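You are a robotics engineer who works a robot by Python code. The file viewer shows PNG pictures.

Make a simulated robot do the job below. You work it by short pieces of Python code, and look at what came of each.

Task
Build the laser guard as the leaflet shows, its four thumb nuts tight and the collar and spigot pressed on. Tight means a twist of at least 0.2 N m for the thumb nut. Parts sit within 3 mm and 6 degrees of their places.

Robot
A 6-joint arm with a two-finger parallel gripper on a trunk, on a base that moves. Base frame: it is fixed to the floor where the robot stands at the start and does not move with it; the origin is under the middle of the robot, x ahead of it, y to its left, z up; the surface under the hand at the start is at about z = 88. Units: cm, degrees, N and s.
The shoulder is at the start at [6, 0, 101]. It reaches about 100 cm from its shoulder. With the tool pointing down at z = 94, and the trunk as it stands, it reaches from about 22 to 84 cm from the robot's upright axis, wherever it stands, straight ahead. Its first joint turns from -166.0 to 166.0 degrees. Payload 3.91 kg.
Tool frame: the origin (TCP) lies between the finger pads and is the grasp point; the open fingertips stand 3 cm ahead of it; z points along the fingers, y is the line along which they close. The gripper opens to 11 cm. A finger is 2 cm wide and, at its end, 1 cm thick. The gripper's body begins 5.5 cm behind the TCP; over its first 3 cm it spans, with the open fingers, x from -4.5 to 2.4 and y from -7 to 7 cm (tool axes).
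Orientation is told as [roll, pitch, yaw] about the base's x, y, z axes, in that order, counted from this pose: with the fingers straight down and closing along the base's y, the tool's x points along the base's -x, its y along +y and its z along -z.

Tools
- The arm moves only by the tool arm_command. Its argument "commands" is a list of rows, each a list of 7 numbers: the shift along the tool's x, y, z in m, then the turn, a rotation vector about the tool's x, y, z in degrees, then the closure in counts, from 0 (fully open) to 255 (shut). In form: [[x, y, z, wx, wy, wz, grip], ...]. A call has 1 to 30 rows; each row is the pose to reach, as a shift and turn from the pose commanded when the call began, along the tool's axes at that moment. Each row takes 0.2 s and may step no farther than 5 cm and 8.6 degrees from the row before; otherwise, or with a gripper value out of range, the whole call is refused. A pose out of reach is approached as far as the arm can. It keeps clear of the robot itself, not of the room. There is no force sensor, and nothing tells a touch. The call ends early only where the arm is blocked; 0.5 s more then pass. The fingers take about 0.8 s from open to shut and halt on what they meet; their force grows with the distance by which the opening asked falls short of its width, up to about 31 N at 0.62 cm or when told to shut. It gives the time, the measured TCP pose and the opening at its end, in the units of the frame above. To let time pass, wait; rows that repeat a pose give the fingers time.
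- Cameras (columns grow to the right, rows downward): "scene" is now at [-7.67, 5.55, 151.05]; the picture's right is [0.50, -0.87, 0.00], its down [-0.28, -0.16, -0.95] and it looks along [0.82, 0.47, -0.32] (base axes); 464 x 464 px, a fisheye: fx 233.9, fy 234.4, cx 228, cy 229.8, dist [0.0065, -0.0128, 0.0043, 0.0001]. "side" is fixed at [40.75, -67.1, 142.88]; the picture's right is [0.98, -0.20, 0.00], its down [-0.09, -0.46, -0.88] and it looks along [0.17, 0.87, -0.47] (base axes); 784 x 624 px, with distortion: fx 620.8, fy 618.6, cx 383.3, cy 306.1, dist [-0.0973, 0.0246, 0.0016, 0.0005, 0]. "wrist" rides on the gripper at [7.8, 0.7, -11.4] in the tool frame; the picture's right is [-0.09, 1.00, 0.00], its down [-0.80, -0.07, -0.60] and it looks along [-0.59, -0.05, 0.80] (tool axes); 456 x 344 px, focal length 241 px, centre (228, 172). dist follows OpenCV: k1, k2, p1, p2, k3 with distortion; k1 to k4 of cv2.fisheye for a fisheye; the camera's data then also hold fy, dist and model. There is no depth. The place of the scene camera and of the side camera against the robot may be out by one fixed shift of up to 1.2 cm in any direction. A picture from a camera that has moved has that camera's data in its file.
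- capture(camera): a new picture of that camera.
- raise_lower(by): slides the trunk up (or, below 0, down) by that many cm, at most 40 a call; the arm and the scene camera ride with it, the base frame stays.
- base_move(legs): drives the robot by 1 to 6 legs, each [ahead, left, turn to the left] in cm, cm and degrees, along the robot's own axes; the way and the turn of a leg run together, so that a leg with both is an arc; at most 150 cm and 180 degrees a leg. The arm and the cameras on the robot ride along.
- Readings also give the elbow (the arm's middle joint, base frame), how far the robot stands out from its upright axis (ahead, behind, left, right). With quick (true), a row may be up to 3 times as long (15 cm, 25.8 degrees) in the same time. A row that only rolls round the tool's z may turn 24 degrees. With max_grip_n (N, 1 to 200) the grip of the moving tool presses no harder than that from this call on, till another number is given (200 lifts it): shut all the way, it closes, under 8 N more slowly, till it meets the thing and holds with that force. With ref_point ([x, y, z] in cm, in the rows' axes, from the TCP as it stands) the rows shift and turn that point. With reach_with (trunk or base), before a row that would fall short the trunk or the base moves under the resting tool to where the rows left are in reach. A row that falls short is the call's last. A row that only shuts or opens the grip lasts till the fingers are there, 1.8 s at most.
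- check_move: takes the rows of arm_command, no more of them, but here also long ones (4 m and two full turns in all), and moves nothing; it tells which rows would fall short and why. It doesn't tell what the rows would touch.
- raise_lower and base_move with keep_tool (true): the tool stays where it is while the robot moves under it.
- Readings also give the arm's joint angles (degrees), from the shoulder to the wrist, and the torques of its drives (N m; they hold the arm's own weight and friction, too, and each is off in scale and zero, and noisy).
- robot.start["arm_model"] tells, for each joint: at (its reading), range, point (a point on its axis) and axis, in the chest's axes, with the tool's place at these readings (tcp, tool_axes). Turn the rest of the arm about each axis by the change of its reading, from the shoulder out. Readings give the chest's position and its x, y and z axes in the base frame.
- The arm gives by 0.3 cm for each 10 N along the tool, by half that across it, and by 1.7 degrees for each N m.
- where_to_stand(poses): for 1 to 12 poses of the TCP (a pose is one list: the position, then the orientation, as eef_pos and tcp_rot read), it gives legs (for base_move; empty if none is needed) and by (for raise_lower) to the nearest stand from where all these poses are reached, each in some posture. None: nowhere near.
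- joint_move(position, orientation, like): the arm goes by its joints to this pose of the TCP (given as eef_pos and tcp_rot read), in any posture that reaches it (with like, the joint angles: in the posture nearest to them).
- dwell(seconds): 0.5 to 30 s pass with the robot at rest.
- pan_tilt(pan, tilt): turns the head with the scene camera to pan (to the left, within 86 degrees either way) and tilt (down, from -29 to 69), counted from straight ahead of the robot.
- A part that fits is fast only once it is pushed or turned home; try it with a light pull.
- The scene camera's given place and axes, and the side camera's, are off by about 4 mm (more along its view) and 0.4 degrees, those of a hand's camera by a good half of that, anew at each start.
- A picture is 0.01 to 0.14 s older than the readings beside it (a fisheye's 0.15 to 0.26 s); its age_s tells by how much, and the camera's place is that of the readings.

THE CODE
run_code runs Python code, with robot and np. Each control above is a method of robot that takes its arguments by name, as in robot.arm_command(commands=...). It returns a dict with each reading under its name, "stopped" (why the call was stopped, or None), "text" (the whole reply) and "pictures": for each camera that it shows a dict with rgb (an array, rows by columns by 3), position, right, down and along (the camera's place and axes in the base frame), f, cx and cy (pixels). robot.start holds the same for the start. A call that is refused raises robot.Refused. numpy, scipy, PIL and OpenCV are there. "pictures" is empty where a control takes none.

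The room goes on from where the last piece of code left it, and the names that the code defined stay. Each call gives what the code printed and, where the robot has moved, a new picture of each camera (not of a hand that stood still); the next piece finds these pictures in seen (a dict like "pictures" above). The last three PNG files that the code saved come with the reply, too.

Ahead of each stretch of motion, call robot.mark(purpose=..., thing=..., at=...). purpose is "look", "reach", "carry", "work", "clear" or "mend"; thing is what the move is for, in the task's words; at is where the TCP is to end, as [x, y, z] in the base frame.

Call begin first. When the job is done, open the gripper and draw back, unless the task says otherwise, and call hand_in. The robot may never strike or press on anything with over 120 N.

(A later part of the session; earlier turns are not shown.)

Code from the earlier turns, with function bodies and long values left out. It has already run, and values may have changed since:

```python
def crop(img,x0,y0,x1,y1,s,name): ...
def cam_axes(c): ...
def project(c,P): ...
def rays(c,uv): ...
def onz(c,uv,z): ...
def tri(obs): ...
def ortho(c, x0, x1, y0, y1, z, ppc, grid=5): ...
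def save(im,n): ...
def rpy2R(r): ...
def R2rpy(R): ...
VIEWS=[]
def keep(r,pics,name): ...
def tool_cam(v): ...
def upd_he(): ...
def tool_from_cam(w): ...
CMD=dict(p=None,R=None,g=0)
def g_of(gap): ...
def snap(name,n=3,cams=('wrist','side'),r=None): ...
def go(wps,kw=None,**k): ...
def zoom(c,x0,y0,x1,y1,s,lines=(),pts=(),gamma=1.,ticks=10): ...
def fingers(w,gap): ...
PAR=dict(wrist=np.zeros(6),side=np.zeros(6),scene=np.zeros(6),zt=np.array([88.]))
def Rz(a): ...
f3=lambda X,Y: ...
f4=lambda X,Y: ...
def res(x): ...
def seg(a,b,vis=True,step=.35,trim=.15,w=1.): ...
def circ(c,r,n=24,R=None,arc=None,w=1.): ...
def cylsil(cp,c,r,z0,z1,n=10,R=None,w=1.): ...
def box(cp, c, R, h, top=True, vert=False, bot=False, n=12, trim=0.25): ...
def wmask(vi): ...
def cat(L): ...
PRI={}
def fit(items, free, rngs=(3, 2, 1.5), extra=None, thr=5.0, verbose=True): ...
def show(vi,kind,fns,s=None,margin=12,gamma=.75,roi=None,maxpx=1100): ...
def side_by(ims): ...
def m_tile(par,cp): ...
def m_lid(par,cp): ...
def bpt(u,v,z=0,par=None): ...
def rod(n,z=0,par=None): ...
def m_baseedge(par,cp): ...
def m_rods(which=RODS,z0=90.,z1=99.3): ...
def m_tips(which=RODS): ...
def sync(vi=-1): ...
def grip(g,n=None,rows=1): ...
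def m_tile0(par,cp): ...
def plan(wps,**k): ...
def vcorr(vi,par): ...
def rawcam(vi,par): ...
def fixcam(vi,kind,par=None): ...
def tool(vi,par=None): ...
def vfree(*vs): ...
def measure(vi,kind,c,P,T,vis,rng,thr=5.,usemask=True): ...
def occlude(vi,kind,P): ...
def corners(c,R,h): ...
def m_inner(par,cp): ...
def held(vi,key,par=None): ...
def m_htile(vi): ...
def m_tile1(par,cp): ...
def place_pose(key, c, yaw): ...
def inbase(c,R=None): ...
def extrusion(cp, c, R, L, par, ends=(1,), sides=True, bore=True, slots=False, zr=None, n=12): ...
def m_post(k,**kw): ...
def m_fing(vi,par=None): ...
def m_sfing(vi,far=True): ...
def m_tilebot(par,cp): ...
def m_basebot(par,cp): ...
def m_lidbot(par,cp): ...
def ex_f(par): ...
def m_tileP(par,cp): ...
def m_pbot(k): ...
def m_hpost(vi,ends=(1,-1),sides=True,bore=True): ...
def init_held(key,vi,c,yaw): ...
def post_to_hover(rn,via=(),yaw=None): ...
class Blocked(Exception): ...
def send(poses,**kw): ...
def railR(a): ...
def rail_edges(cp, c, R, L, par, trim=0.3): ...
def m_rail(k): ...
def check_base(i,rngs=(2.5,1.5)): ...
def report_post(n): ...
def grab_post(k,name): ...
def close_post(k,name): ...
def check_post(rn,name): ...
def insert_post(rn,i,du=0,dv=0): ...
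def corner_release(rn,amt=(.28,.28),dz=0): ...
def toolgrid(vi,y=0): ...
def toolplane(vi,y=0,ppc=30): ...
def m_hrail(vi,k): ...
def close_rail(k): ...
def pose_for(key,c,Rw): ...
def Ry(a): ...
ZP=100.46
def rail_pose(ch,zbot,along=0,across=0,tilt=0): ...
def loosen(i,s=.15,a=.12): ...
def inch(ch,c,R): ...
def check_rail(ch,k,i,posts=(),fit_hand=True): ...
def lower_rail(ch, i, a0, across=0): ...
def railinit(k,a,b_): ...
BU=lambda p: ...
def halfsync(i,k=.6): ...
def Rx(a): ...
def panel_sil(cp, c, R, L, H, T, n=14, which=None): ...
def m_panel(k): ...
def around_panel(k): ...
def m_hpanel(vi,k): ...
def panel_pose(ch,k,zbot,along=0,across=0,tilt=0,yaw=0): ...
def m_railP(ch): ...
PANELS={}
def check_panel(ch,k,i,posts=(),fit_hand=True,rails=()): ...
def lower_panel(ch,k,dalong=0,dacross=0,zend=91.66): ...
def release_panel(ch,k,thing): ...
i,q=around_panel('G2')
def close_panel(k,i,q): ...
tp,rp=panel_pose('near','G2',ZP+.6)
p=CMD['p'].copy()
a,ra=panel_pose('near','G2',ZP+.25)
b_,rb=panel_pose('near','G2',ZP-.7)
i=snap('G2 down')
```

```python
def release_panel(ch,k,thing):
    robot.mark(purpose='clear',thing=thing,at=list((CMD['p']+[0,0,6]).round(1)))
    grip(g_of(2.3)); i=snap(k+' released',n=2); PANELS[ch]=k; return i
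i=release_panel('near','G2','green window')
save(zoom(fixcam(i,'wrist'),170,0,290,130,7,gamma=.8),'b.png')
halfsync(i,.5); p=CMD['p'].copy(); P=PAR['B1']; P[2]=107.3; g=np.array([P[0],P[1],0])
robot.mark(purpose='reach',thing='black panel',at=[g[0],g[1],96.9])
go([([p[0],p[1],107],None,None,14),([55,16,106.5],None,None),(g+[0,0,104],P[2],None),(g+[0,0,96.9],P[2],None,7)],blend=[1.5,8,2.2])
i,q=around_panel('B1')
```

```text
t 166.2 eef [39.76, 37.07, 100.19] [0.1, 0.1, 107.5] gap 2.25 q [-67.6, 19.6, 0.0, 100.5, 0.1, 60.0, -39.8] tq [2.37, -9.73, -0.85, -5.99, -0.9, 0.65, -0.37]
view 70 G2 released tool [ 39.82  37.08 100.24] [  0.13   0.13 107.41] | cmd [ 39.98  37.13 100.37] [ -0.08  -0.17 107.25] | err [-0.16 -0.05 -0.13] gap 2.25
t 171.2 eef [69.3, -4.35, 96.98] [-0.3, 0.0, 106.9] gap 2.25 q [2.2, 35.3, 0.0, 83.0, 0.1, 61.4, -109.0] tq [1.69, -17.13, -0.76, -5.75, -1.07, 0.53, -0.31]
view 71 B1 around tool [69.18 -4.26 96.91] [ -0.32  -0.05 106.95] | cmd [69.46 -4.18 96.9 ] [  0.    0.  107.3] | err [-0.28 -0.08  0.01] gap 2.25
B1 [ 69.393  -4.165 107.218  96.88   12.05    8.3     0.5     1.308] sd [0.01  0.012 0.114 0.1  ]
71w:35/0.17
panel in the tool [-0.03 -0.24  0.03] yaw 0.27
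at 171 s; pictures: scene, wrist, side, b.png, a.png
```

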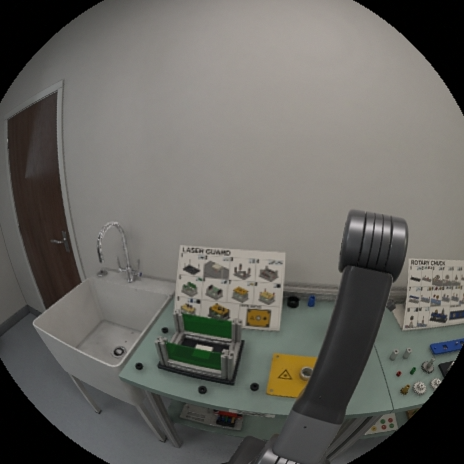

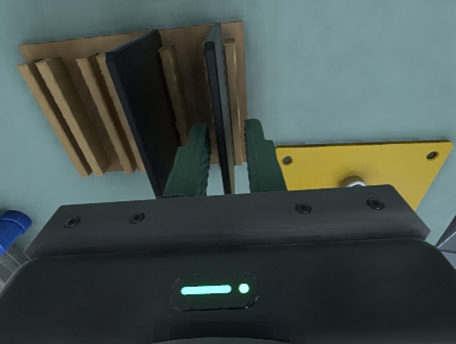

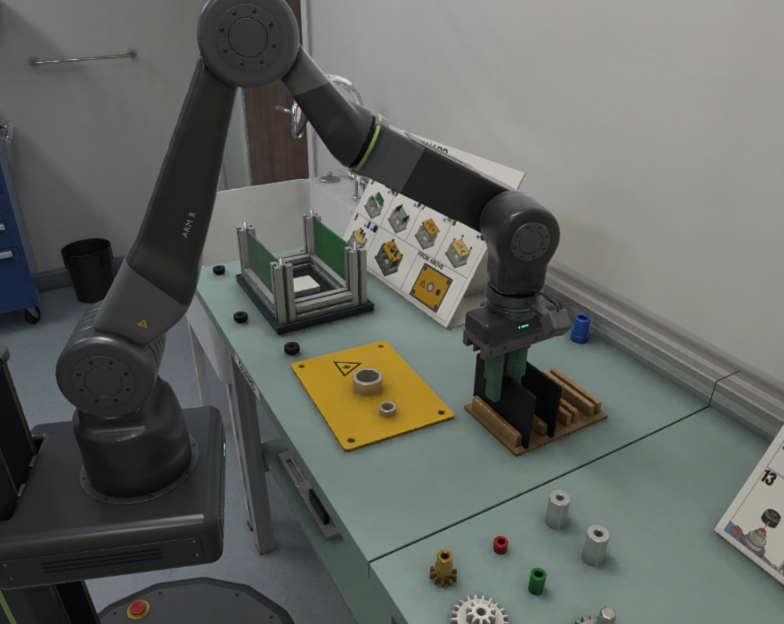

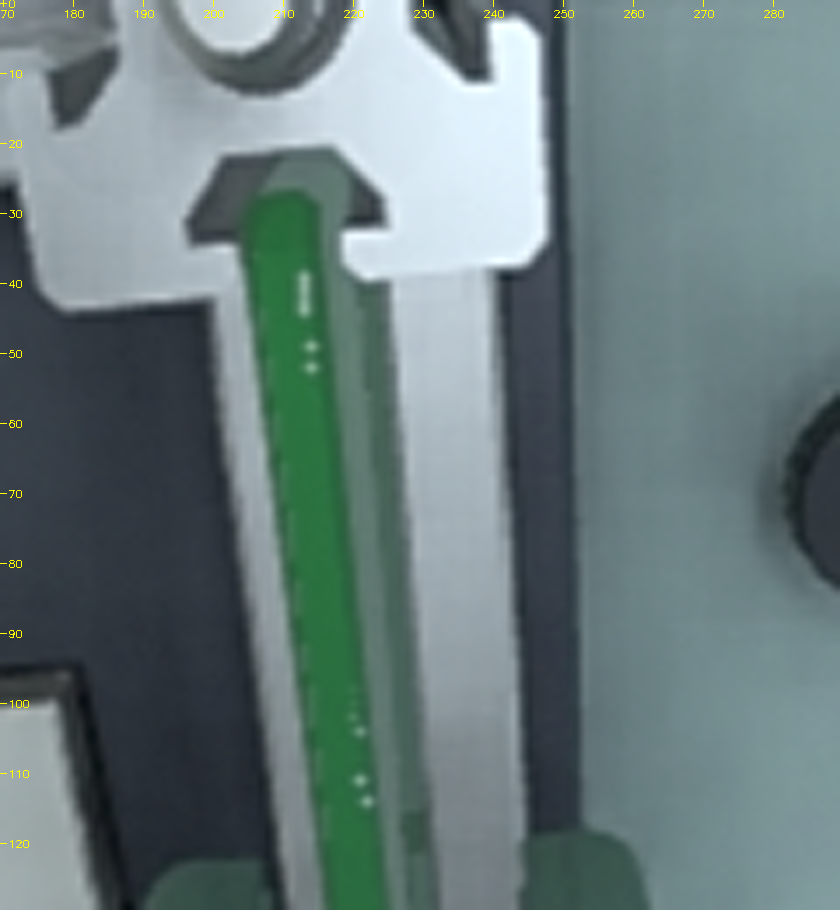

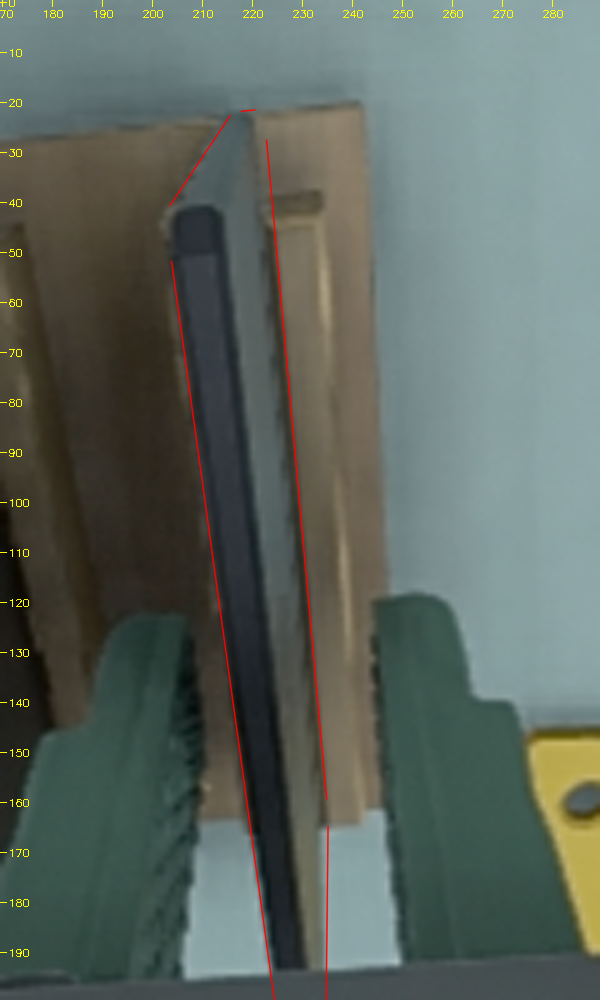

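```python
robot.mark(purpose='reach',thing='black panel',at=[69.4,-4.2,96.9])
j=close_panel('B1',71,q)
pp,rr=panel_pose('left','B1',ZP+.6)
print(pp,rr)
robot.mark(purpose='carry',thing='black panel',at=list(pp.round(1)))
p0=CMD['p'].copy()
go([(p0+[0,0,3],None,None,8),(np.r_[p0[:2],111.8],None,None,18),(np.r_[pp[:2],111.8],rr,None),(pp,rr,None,8)],blend=2.5)
i=snap('B1 hover')
check_panel('left','B1',i,posts=['NL'],rails=['left'])
```

```text
t 171.8 eef [69.44, -4.17, 96.96] [-0.2, 0.0, 106.9] gap 2.25 q [2.1, 35.6, 0.0, 82.5, 0.1, 61.7, -108.9] tq [2.54, -17.69, -0.7, -5.69, -0.97, 0.6, -0.37]
t 172.6 eef [69.42, -4.17, 97.01] [-0.1, -0.1, 106.9] gap 0.41 q [2.0, 35.5, 0.0, 82.5, 0.1, 61.8, -108.9] tq [1.9, -16.73, -0.88, -6.15, -1.05, 0.58, -0.32]
view 72 B1 gripped tool [69.36 -4.06 96.82] [ -0.14   0.   106.94] | cmd [69.64 -4.12 96.9 ] [  0.    0.  107.3] | err [-0.28  0.06 -0.08] gap 0.41
[-0.0317609   0.          0.05071014  0.          0.04777079  0.        ]
[ 42.8657416   51.19727569 109.41068364] [ 0.         -0.04777079 17.236828  ]
t 178.1 eef [42.86, 51.41, 109.76] [0.3, 0.1, 17.0] gap 0.41 q [-70.3, 30.3, 0.0, 68.3, 0.2, 81.2, 53.3] tq [2.51, -16.86, -0.84, -7.87, -1.02, 0.59, -0.33]
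view 73 B1 hover tool [ 42.83  51.3  109.68] [ 0.16  0.05 17.1 ] | cmd [ 42.87  51.2  109.41] [ 0.   -0.05 17.24] | err [-0.03  0.1   0.27] gap 0.41
h_panel [-0.025  0.003  0.048 -0.115  0.309  0.007] sd [0.028 0.014 0.03  0.112 0.205 0.128]
73w:22/0.40
v73 [ 0.057  0.054 -0.097 -0.03   0.019 -0.085] sd [0.032 0.036 0.048 0.086 0.081 0.075]
73w:48/0.14 73w:15/0.13 73w:17/0.14
near end along,across,z [ -6.02   0.19 101.28]
far end along,across,z [  6.03   0.14 101.19]
angles [ 0.25  0.39 -0.23]
at 178 s; pictures: scene, wrist, side, a.png, b.png, c.png
```

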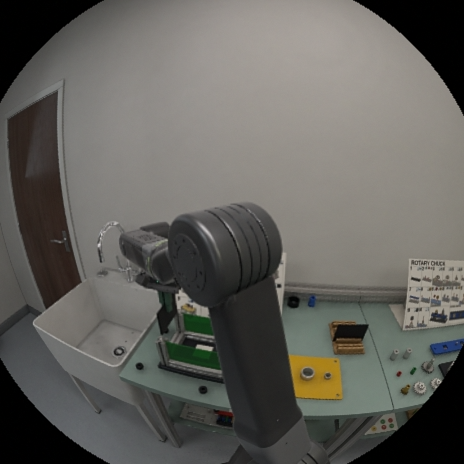

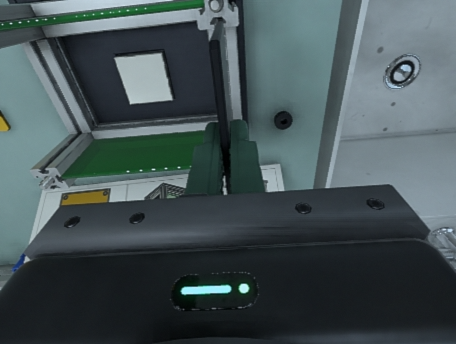

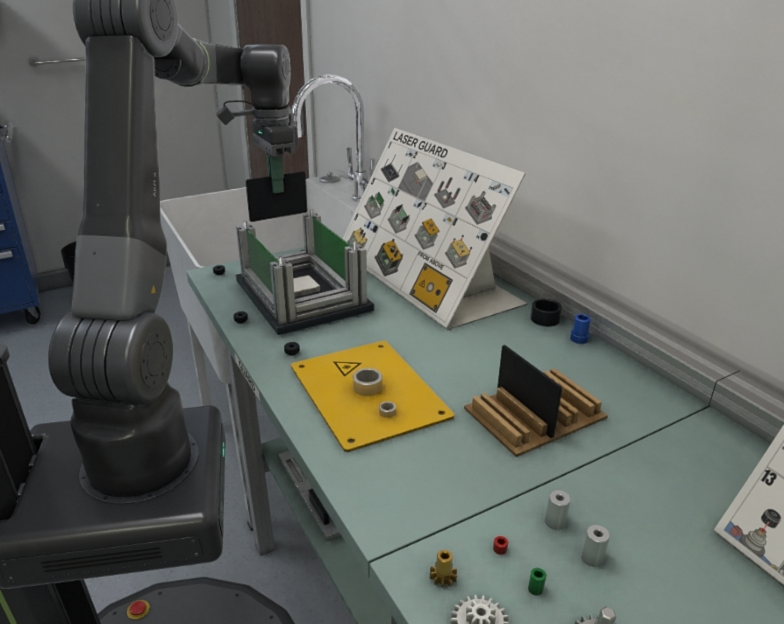

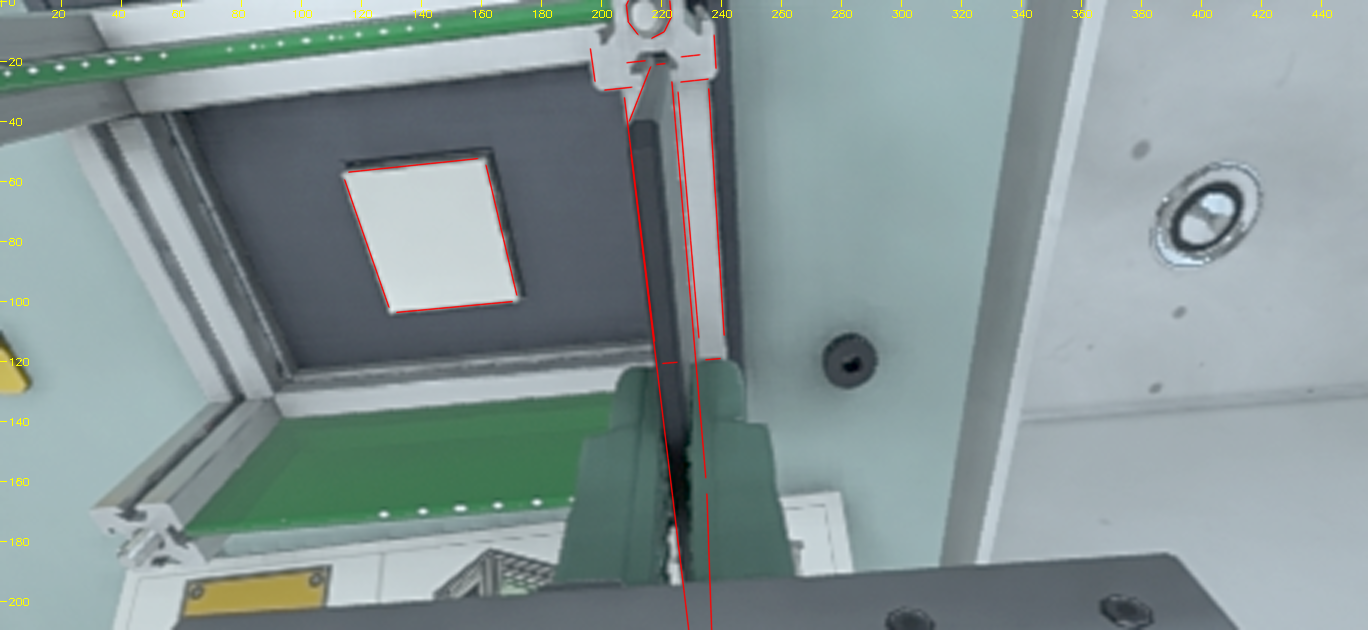

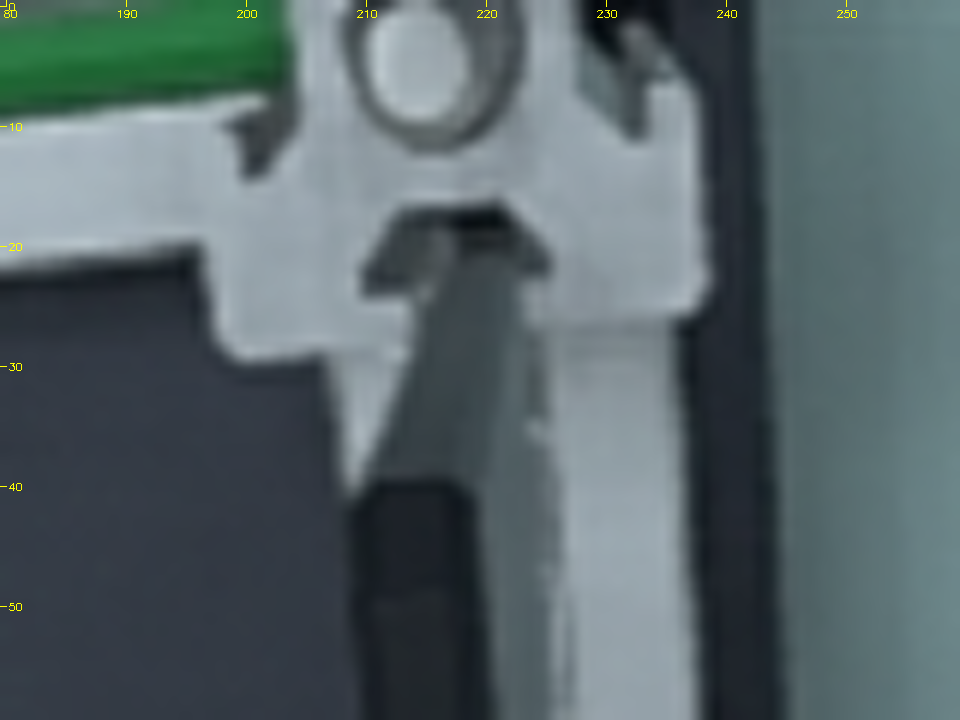

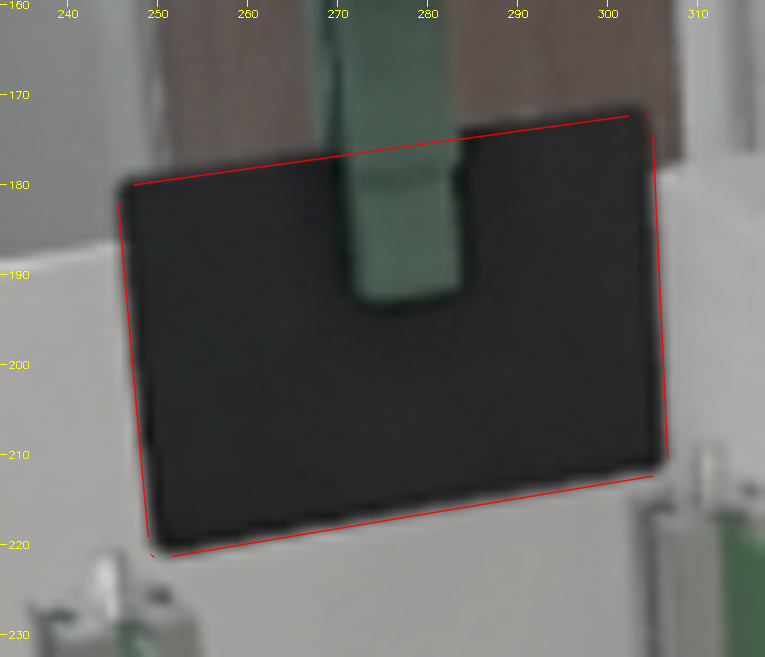

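```python
cam=fixcam(i,'wrist'); c,R=held(i,'h_panel'); L,H,T=PAR['B1'][4:7]
for z in (0,-H):
    for t in (-1,1):
        print(z,t,project(cam,c+R@[-L/2,t*T/2,z]).round(1))
print(cam['position'], inch('left',cam['position'],R)[0])
save(zoom(cam,190,0,250,70,14,gamma=.5),'a.png')
```

```text
0 -1 [[207.8  40.8]]
0 1 [[219.6  39.6]]
-8.3 -1 [[216.2  20.7]]
-8.3 1 [[223.3  19.9]]
[ 35.45007176  49.83280938 121.04322481] [ -7.51874254   0.89424069 121.04322481]
at 178 s; pictures: a.png
```

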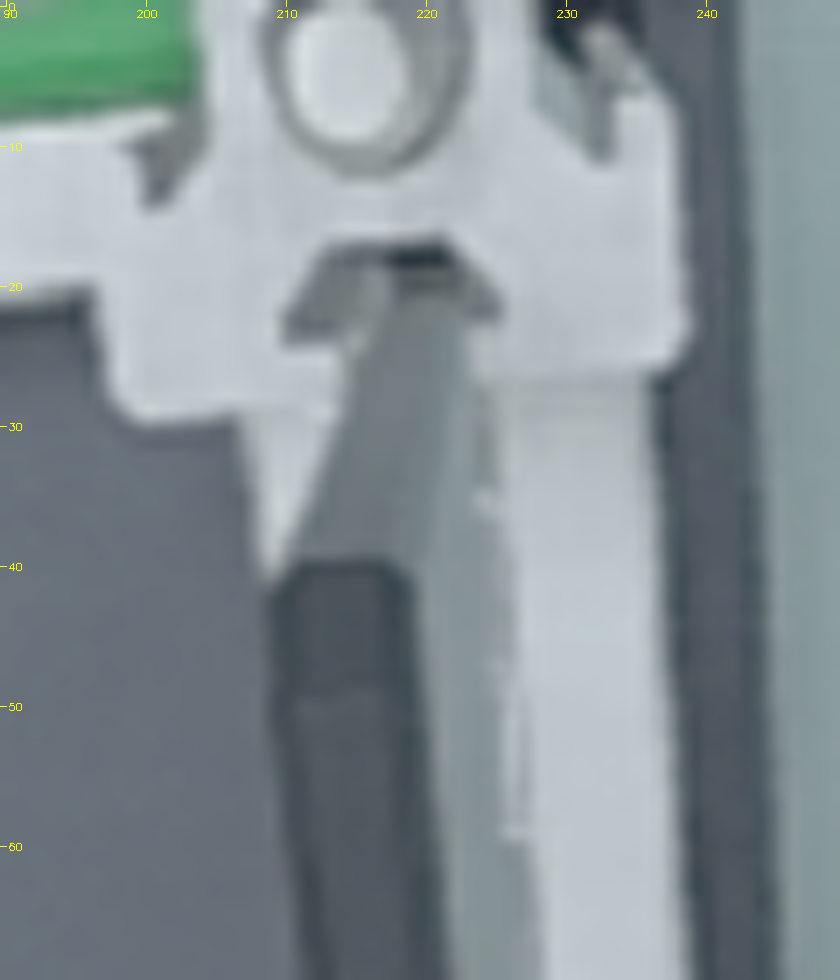

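```python
halfsync(i,.8)
pp,rr=panel_pose('left','B1',ZP+.25); p2,_=panel_pose('left','B1',ZP-.7)
go([(pp,rr,None,2),(p2,rr,None,1.2)],blend=.1)
i=snap('B1 entered')
check_panel('left','B1',i,posts=['NL'],rails=['left'])
```

```text
t 179.6 eef [42.9, 50.97, 107.9] [-0.1, -0.3, 17.0] gap 0.41 q [-70.4, 30.8, 0.0, 70.5, -0.5, 78.5, 53.5] tq [1.83, -16.46, -0.62, -7.68, -1.37, 0.68, -0.24]
view 74 B1 entered tool [ 42.87  51.06 107.92] [-0.13 -0.48 17.07] | cmd [ 42.87  51.2  108.11] [-0.12 -0.31 17.24] | err [ 0.   -0.14 -0.19] gap 0.41
h_panel [-0.056 -0.009  0.047 -0.08   0.275  0.029] sd [0.029 0.014 0.03  0.097 0.21  0.119]
74w:23/0.10
v74 [ 0.037  0.122  0.006 -0.177 -0.047 -0.129] sd [0.029 0.034 0.046 0.087 0.079 0.074]
74w:48/0.08 74w:15/0.14 74w:23/0.23
near end along,across,z [-5.94 -0.09 99.56]
far end along,across,z [ 6.11 -0.16 99.6 ]
angles [-0.23 -0.19 -0.32]
at 180 s; pictures: scene, wrist, side, a.png, b.png, c.png
```

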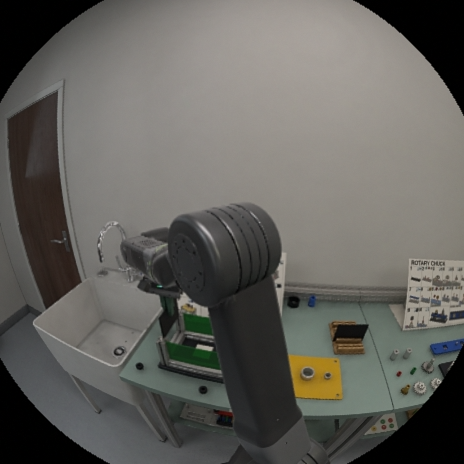

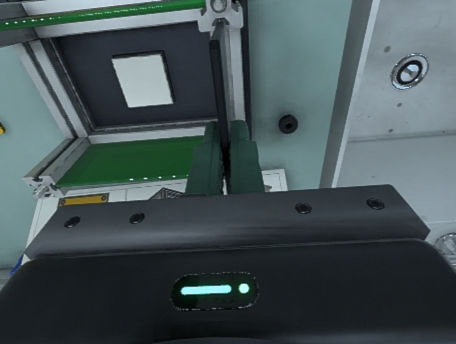

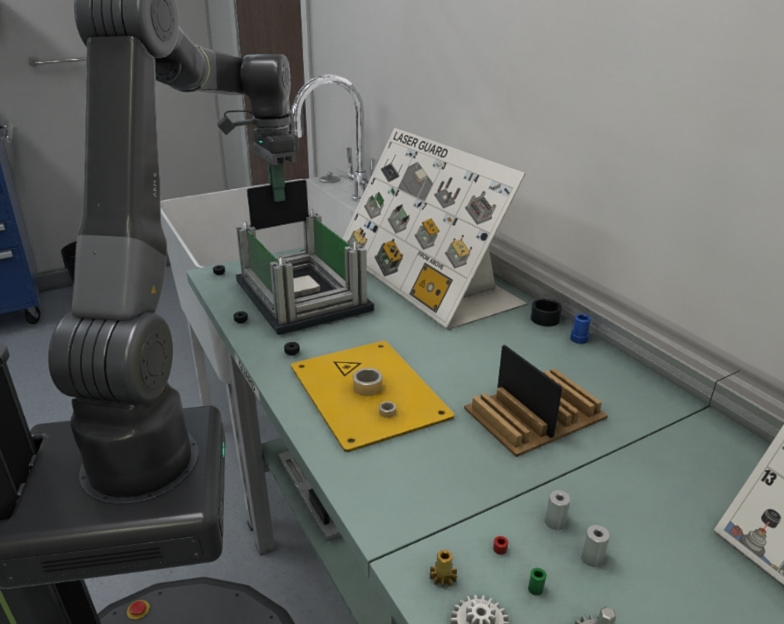

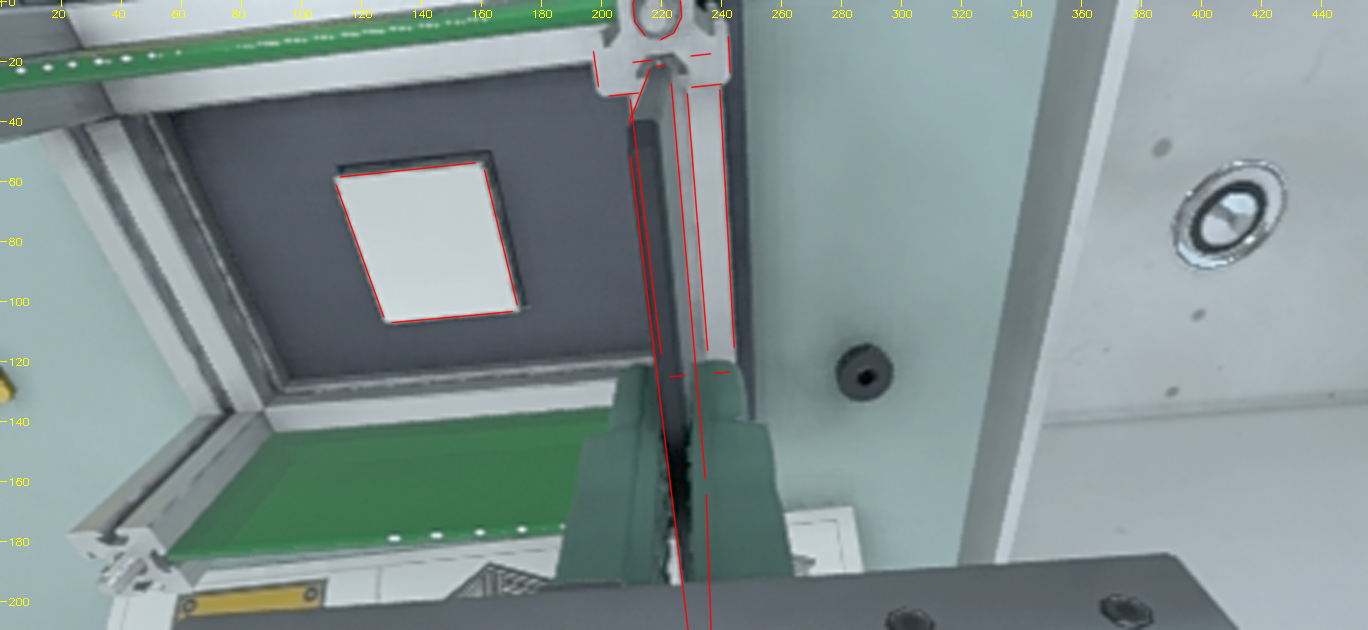

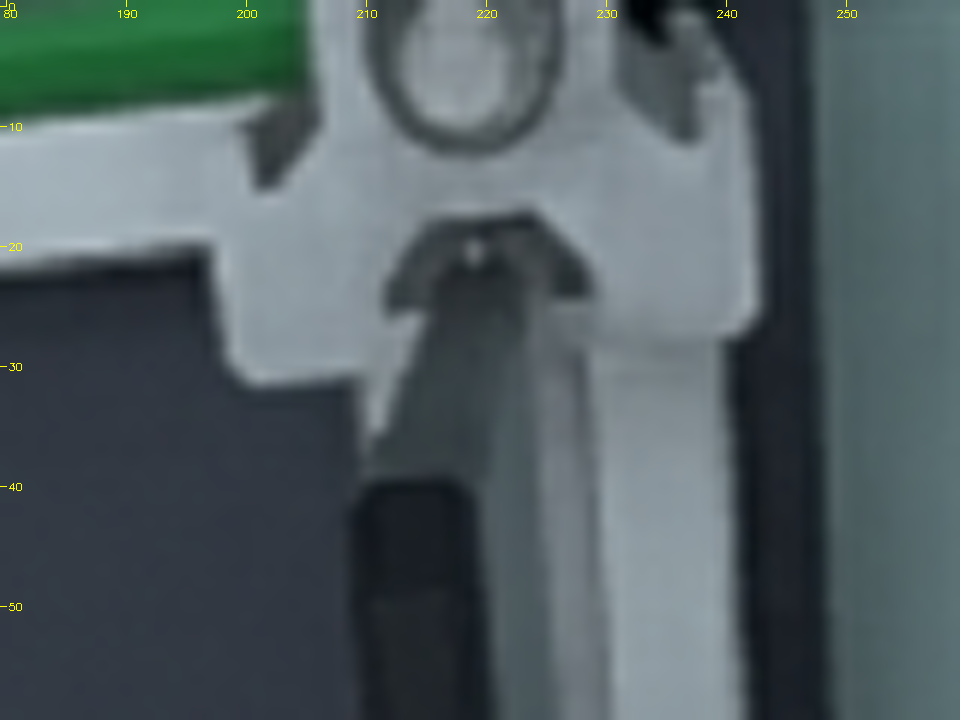

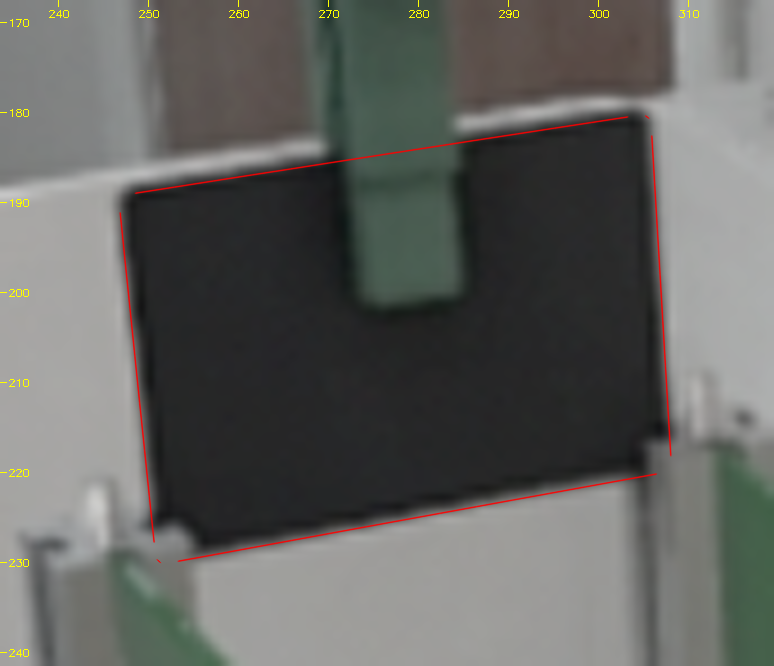

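```python
lower_panel('left','B1',-.05,.08)
i=snap('B1 down')
check_panel('left','B1',i,posts=['NL'],rails=['left'])
```

```text
t 181.7 eef [42.78, 51.19, 100.15] [-0.2, -0.4, 17.0] gap 0.41 q [-70.6, 35.0, 0.0, 77.4, -0.6, 67.4, 53.9] tq [1.44, -18.2, -0.9, -6.55, -1.12, 0.61, -0.26]
view 75 B1 down tool [ 42.69  51.12 100.17] [-0.25 -0.5  17.01] | cmd [ 42.8   51.26 100.19] [-0.12 -0.31 17.24] | err [-0.11 -0.13 -0.02] gap 0.41
h_panel [-0.085 -0.016  0.046 -0.032  0.13  -0.118] sd [0.029 0.012 0.03  0.098 0.204 0.122]
75w:19/0.24
v75 [ 0.083  0.04  -0.056 -0.148 -0.018 -0.065] sd [0.013 0.015 0.027 0.069 0.061 0.065]
75w:48/0.11 75w:19/0.18 75w:22/0.37
near end along,across,z [-6.03 -0.09 91.73]
far end along,across,z [ 6.02 -0.13 91.81]
angles [-0.36 -0.34 -0.17]
at 182 s; pictures: scene, wrist, side, a.png, b.png, c.png
```

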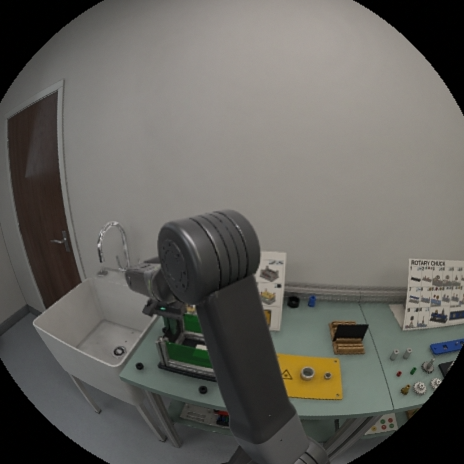

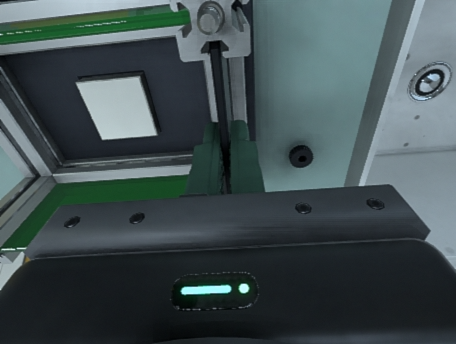

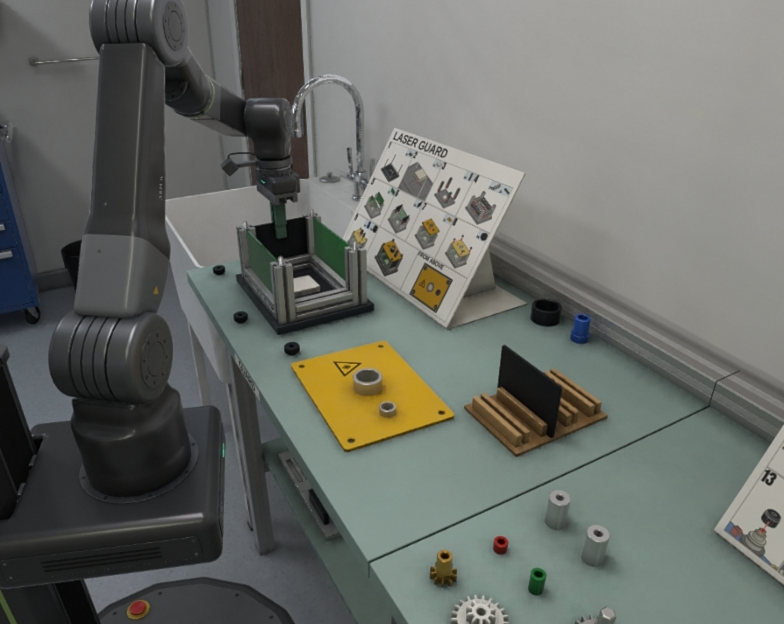

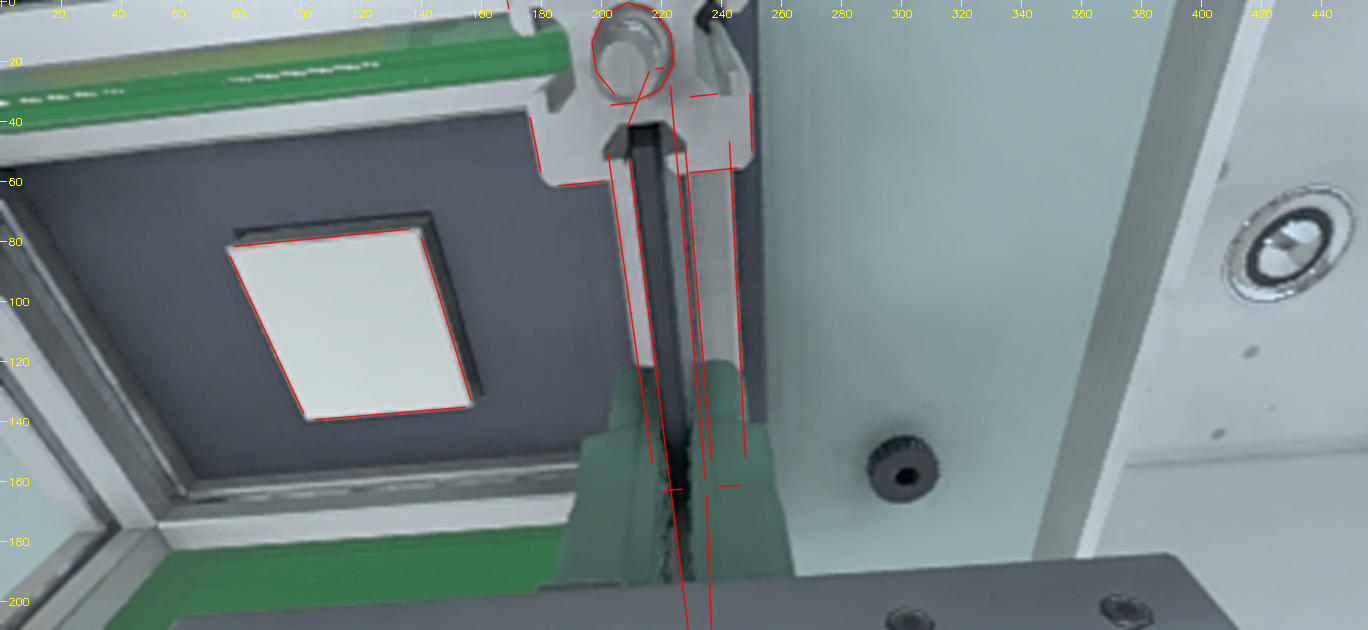

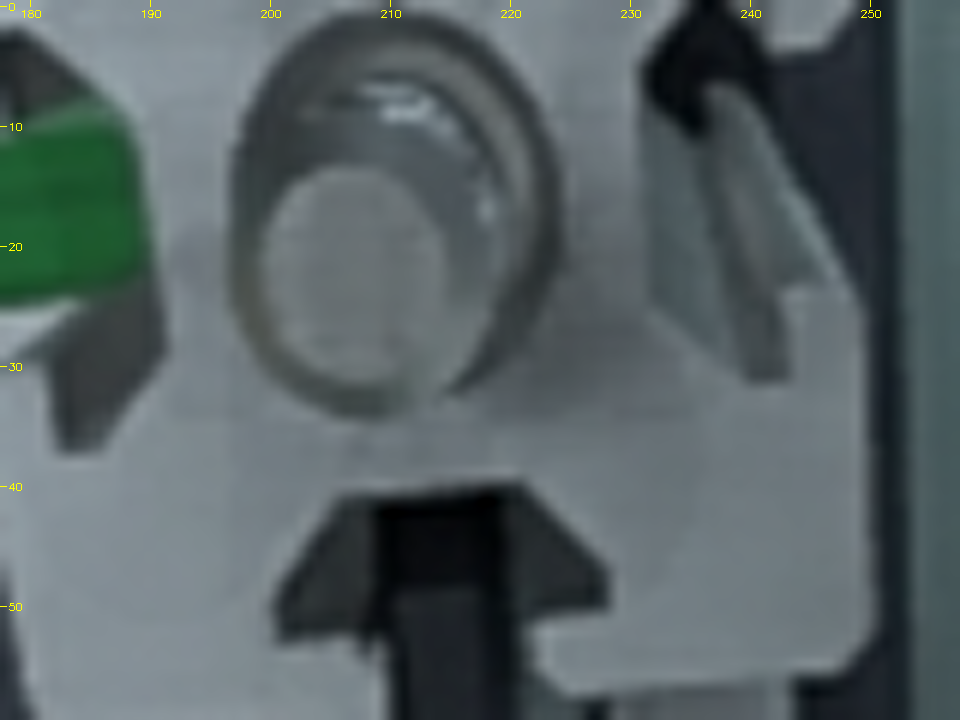

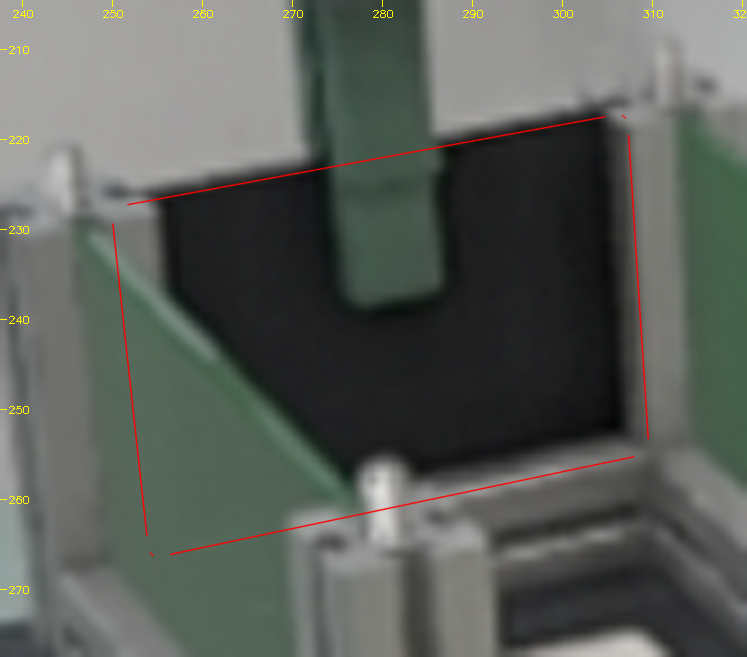

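```python
i=release_panel('left','B1','black panel')
PRI['B2']=(PAR['B2'].copy(),np.array([.4,.4,1,.2,.3,.2,.1,1.]))
fit([(i,'side',m_panel('B2')),(71,'wrist',m_panel('B2')),(72,'wrist',m_panel('B2'))],{'B2':[0,1,2,7]},rngs=(4,2,1.5))
save(side_by([show(i,'side',[m_panel('B2')],s=6),show(71,'wrist',[m_panel('B2')],s=3)]) if False else show(i,'side',[m_panel('B2')],s=7),'a.png')
save(show(71,'wrist',[m_panel('B2')],roi=(170,0,400,200),s=4),'b.png')
```

```text
t 182.5 eef [42.77, 51.16, 100.25] [-0.2, -0.4, 17.0] gap 2.32 q [-70.6, 35.1, 0.0, 77.2, -0.6, 67.6, 53.8] tq [1.96, -17.19, -0.78, -6.66, -0.99, 0.61, -0.27]
view 76 B1 released tool [ 42.79  51.18 100.32] [-0.39 -0.45 17.01] | cmd [ 42.8   51.26 100.19] [-0.12 -0.31 17.24] | err [-0.01 -0.07  0.13] gap 2.32
B2 [ 73.629  -2.811 106.897  96.88   12.05    8.3     0.5     0.198] sd [0.009 0.009 0.128 0.18 ]
76s:37/0.58 71w:20/0.22 72w:15/0.62
at 183 s; pictures: scene, wrist, side, a.png, b.png
```

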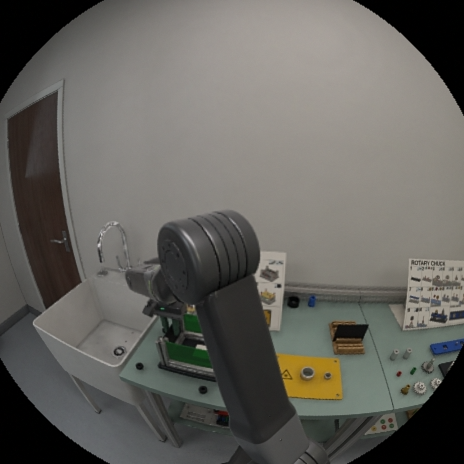

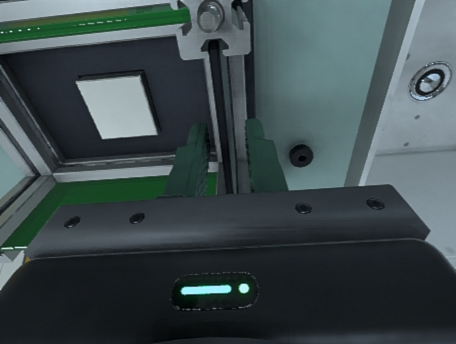

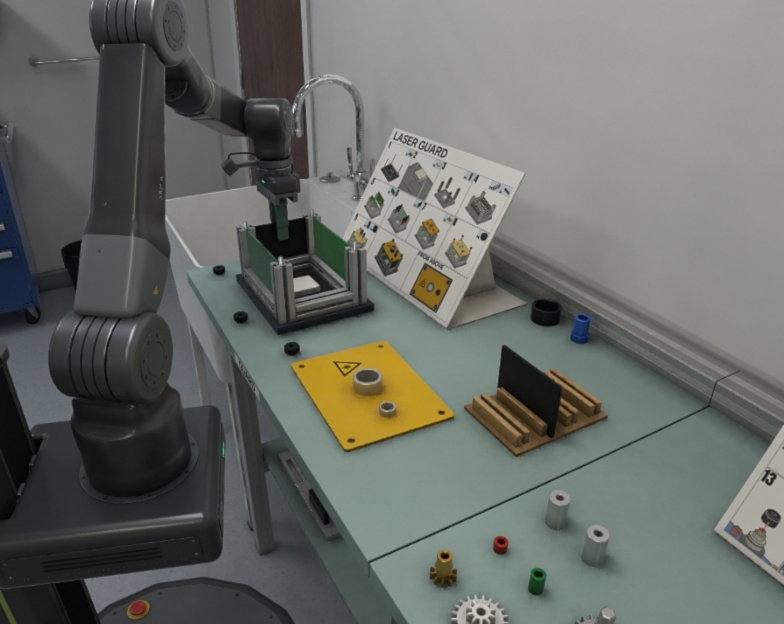

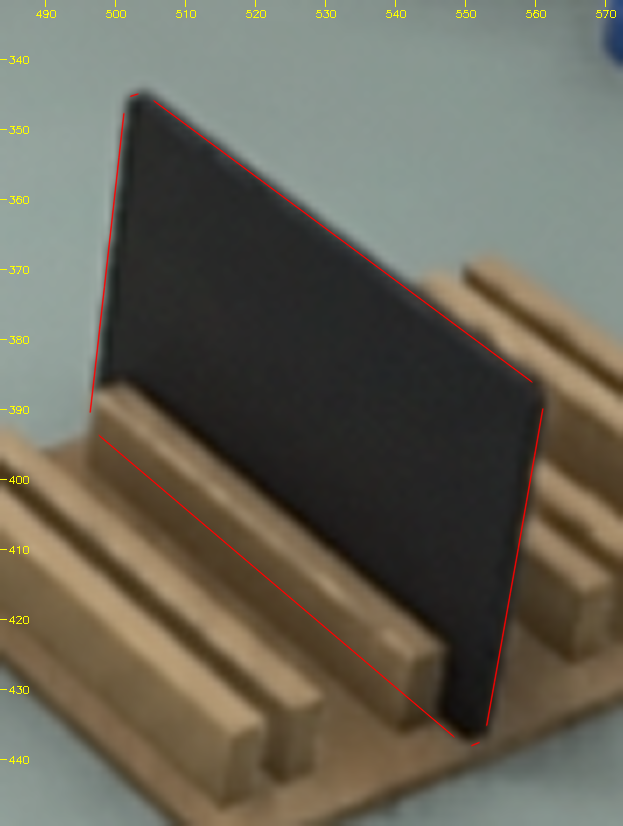

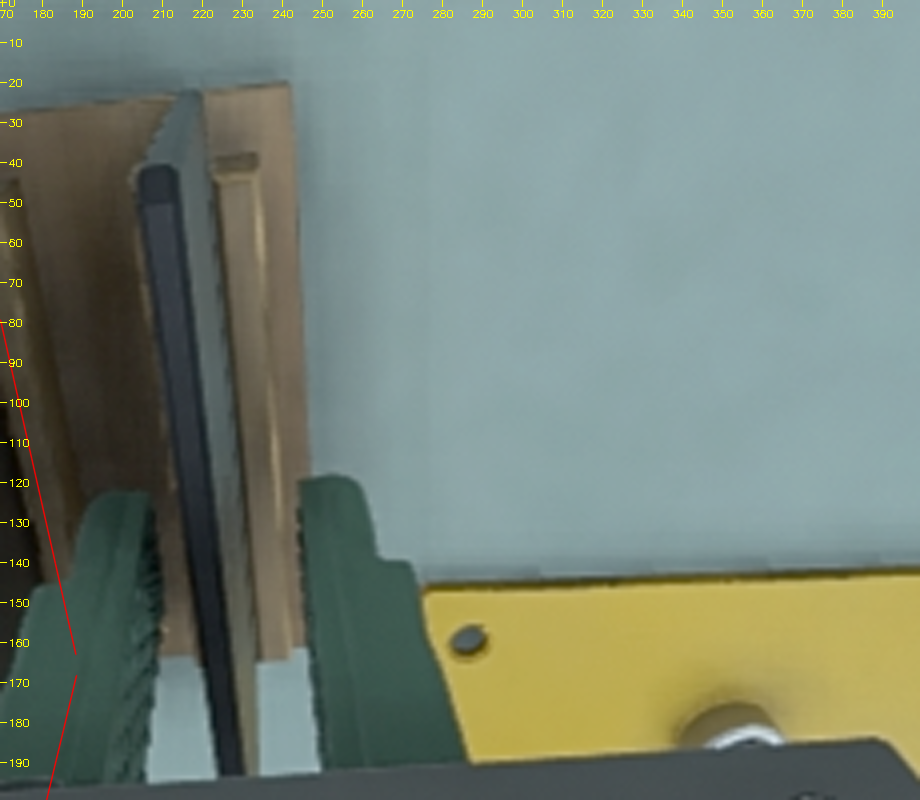

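```python
PAR['B2'][:3]=[73.6,-2.88,107.3]
t=np.array([73.62,-2.88,96.9]); p0=CMD['p'].copy()
go([(p0+[0,0,7],None,None,14)],blend=0) if False else None
robot.mark(purpose='reach',thing='black panel',at=list(t))
go([(p0+[0,0,7.5],None,None,14),(t+[0,0,9],107.3,None),(t+[0,0,4],107.3,None,12),(t,107.3,None,6)],blend=2.2)
i,q=around_panel('B2')
```

```text
t 188.0 eef [73.6, -3.2, 96.9] [-0.1, -0.2, 107.1] gap 2.32 q [0.9, 39.9, 0.0, 74.9, 0.2, 65.0, -108.1] tq [1.3, -19.38, -0.53, -6.13, -0.98, 0.49, -0.25]
view 77 B2 around tool [73.6  -3.24 96.98] [ -0.06  -0.23 107.09] | cmd [73.62 -2.88 96.9 ] [  0.    0.  107.3] | err [-0.02 -0.36  0.08] gap 2.32
B2 [ 73.69   -2.9   107.251  96.88   12.05    8.3     0.5     1.454] sd [0.01  0.012 0.117 0.103]
77w:37/0.17
panel in the tool [-0.29 -0.19  0.1 ] yaw 0.16
at 188 s; pictures: scene, wrist, side, a.png
```

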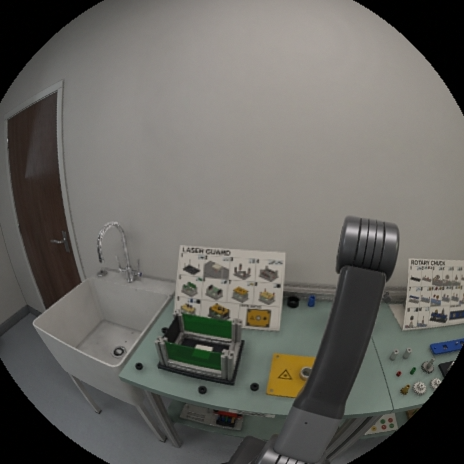

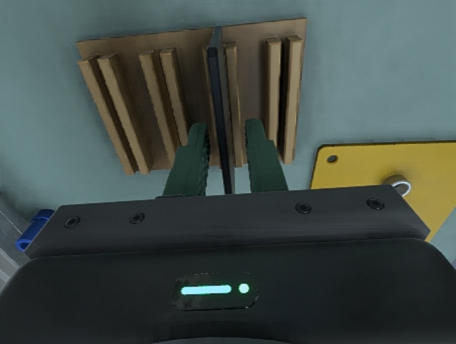

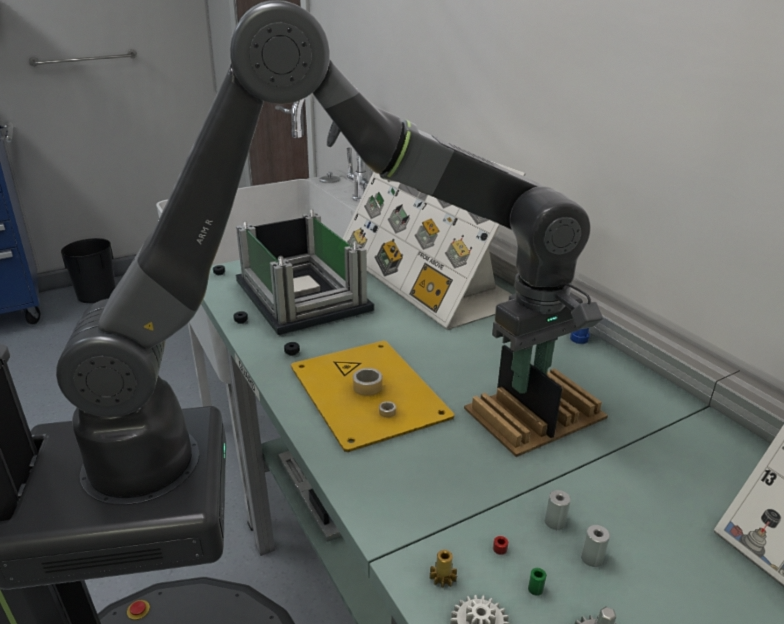

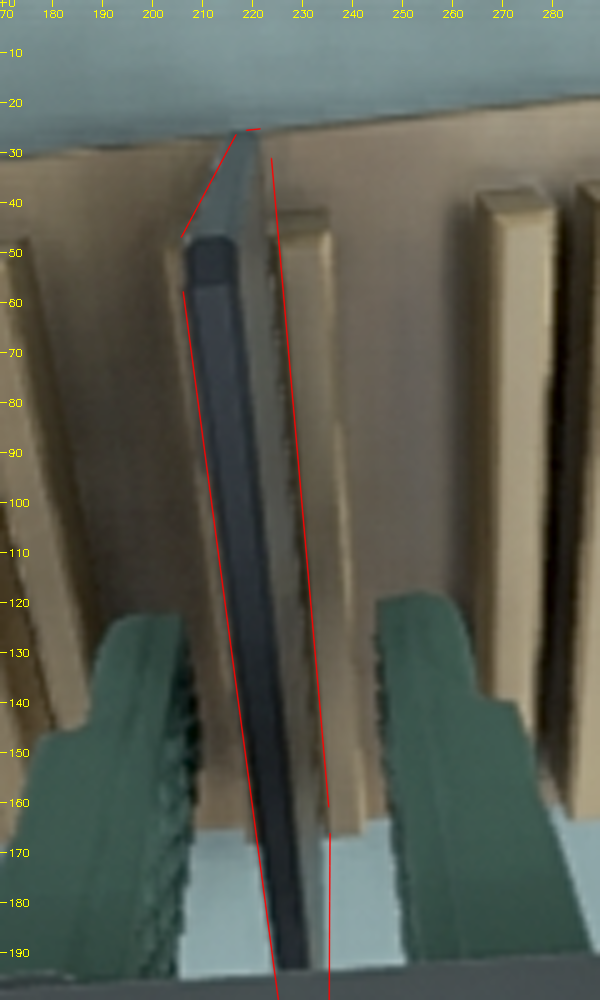

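```python
j=close_panel('B2',i,q)
pp,rr=panel_pose('right','B2',ZP+.6)
robot.mark(purpose='carry',thing='black panel',at=list(pp.round(1)))
p0=CMD['p'].copy()
go([(p0+[0,0,3],None,None,8),(np.r_[p0[:2],106],None,None,18),(np.r_[pp[:2]+.35*(p0[:2]-pp[:2]),112],62,None),(np.r_[pp[:2],112],rr,None),(pp,rr,None,8)],blend=2.5)
i=snap('B2 hover')
check_panel('right','B2',i,posts=['NR'],rails=['right'])
```

```text
t 188.3 eef [73.63, -3.05, 96.8] [-0.1, -0.2, 107.1] gap 2.32 q [0.8, 40.1, 0.0, 74.8, 0.2, 65.0, -107.9] tq [1.87, -18.71, -0.95, -6.62, -1.13, 0.62, -0.28]
t 189.1 eef [73.66, -3.03, 96.84] [0.0, -0.2, 107.2] gap 0.45 q [0.7, 40.2, 0.0, 74.6, 0.2, 65.2, -107.9] tq [2.3, -19.52, -0.89, -6.79, -1.01, 0.53, -0.31]
view 78 B2 gripped tool [73.77 -2.93 96.82] [ -0.    -0.24 107.28] | cmd [73.76 -2.84 96.9 ] [  0.    0.  107.3] | err [ 0.01 -0.1  -0.08] gap 0.45
[-0.2942585   0.          0.00595812  0.          0.22895072  0.        ]
t 194.1 eef [48.53, 31.86, 109.34] [0.1, -0.6, 17.3] gap 0.45 q [-52.8, 14.6, 0.0, 90.1, -0.2, 74.7, 35.7] tq [1.96, -10.02, -0.67, -7.32, -1.17, 0.62, -0.25]
view 79 B2 hover tool [ 48.41  31.87 109.48] [ 0.08 -0.7  17.24] | cmd [ 48.56  31.96 109.36] [ 0.   -0.23 17.24] | err [-0.15 -0.09  0.12] gap 0.45
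h_panel [-0.169 -0.009  0.002  0.002  0.551 -0.01 ] sd [0.03  0.014 0.03  0.1   0.217 0.122]
79w:23/0.28
v79 [ 0.061 -0.001 -0.048  0.039  0.179  0.14 ] sd [0.036 0.036 0.053 0.087 0.088 0.076]
79w:48/0.15 79w:19/0.16 79w:24/0.26
near end along,across,z [ -6.29  -0.02 101.11]
far end along,across,z [  5.76   0.01 101.11]
angles [0.17 0.01 0.15]
at 194 s; pictures: scene, wrist, side, a.png, b.png, c.png
```

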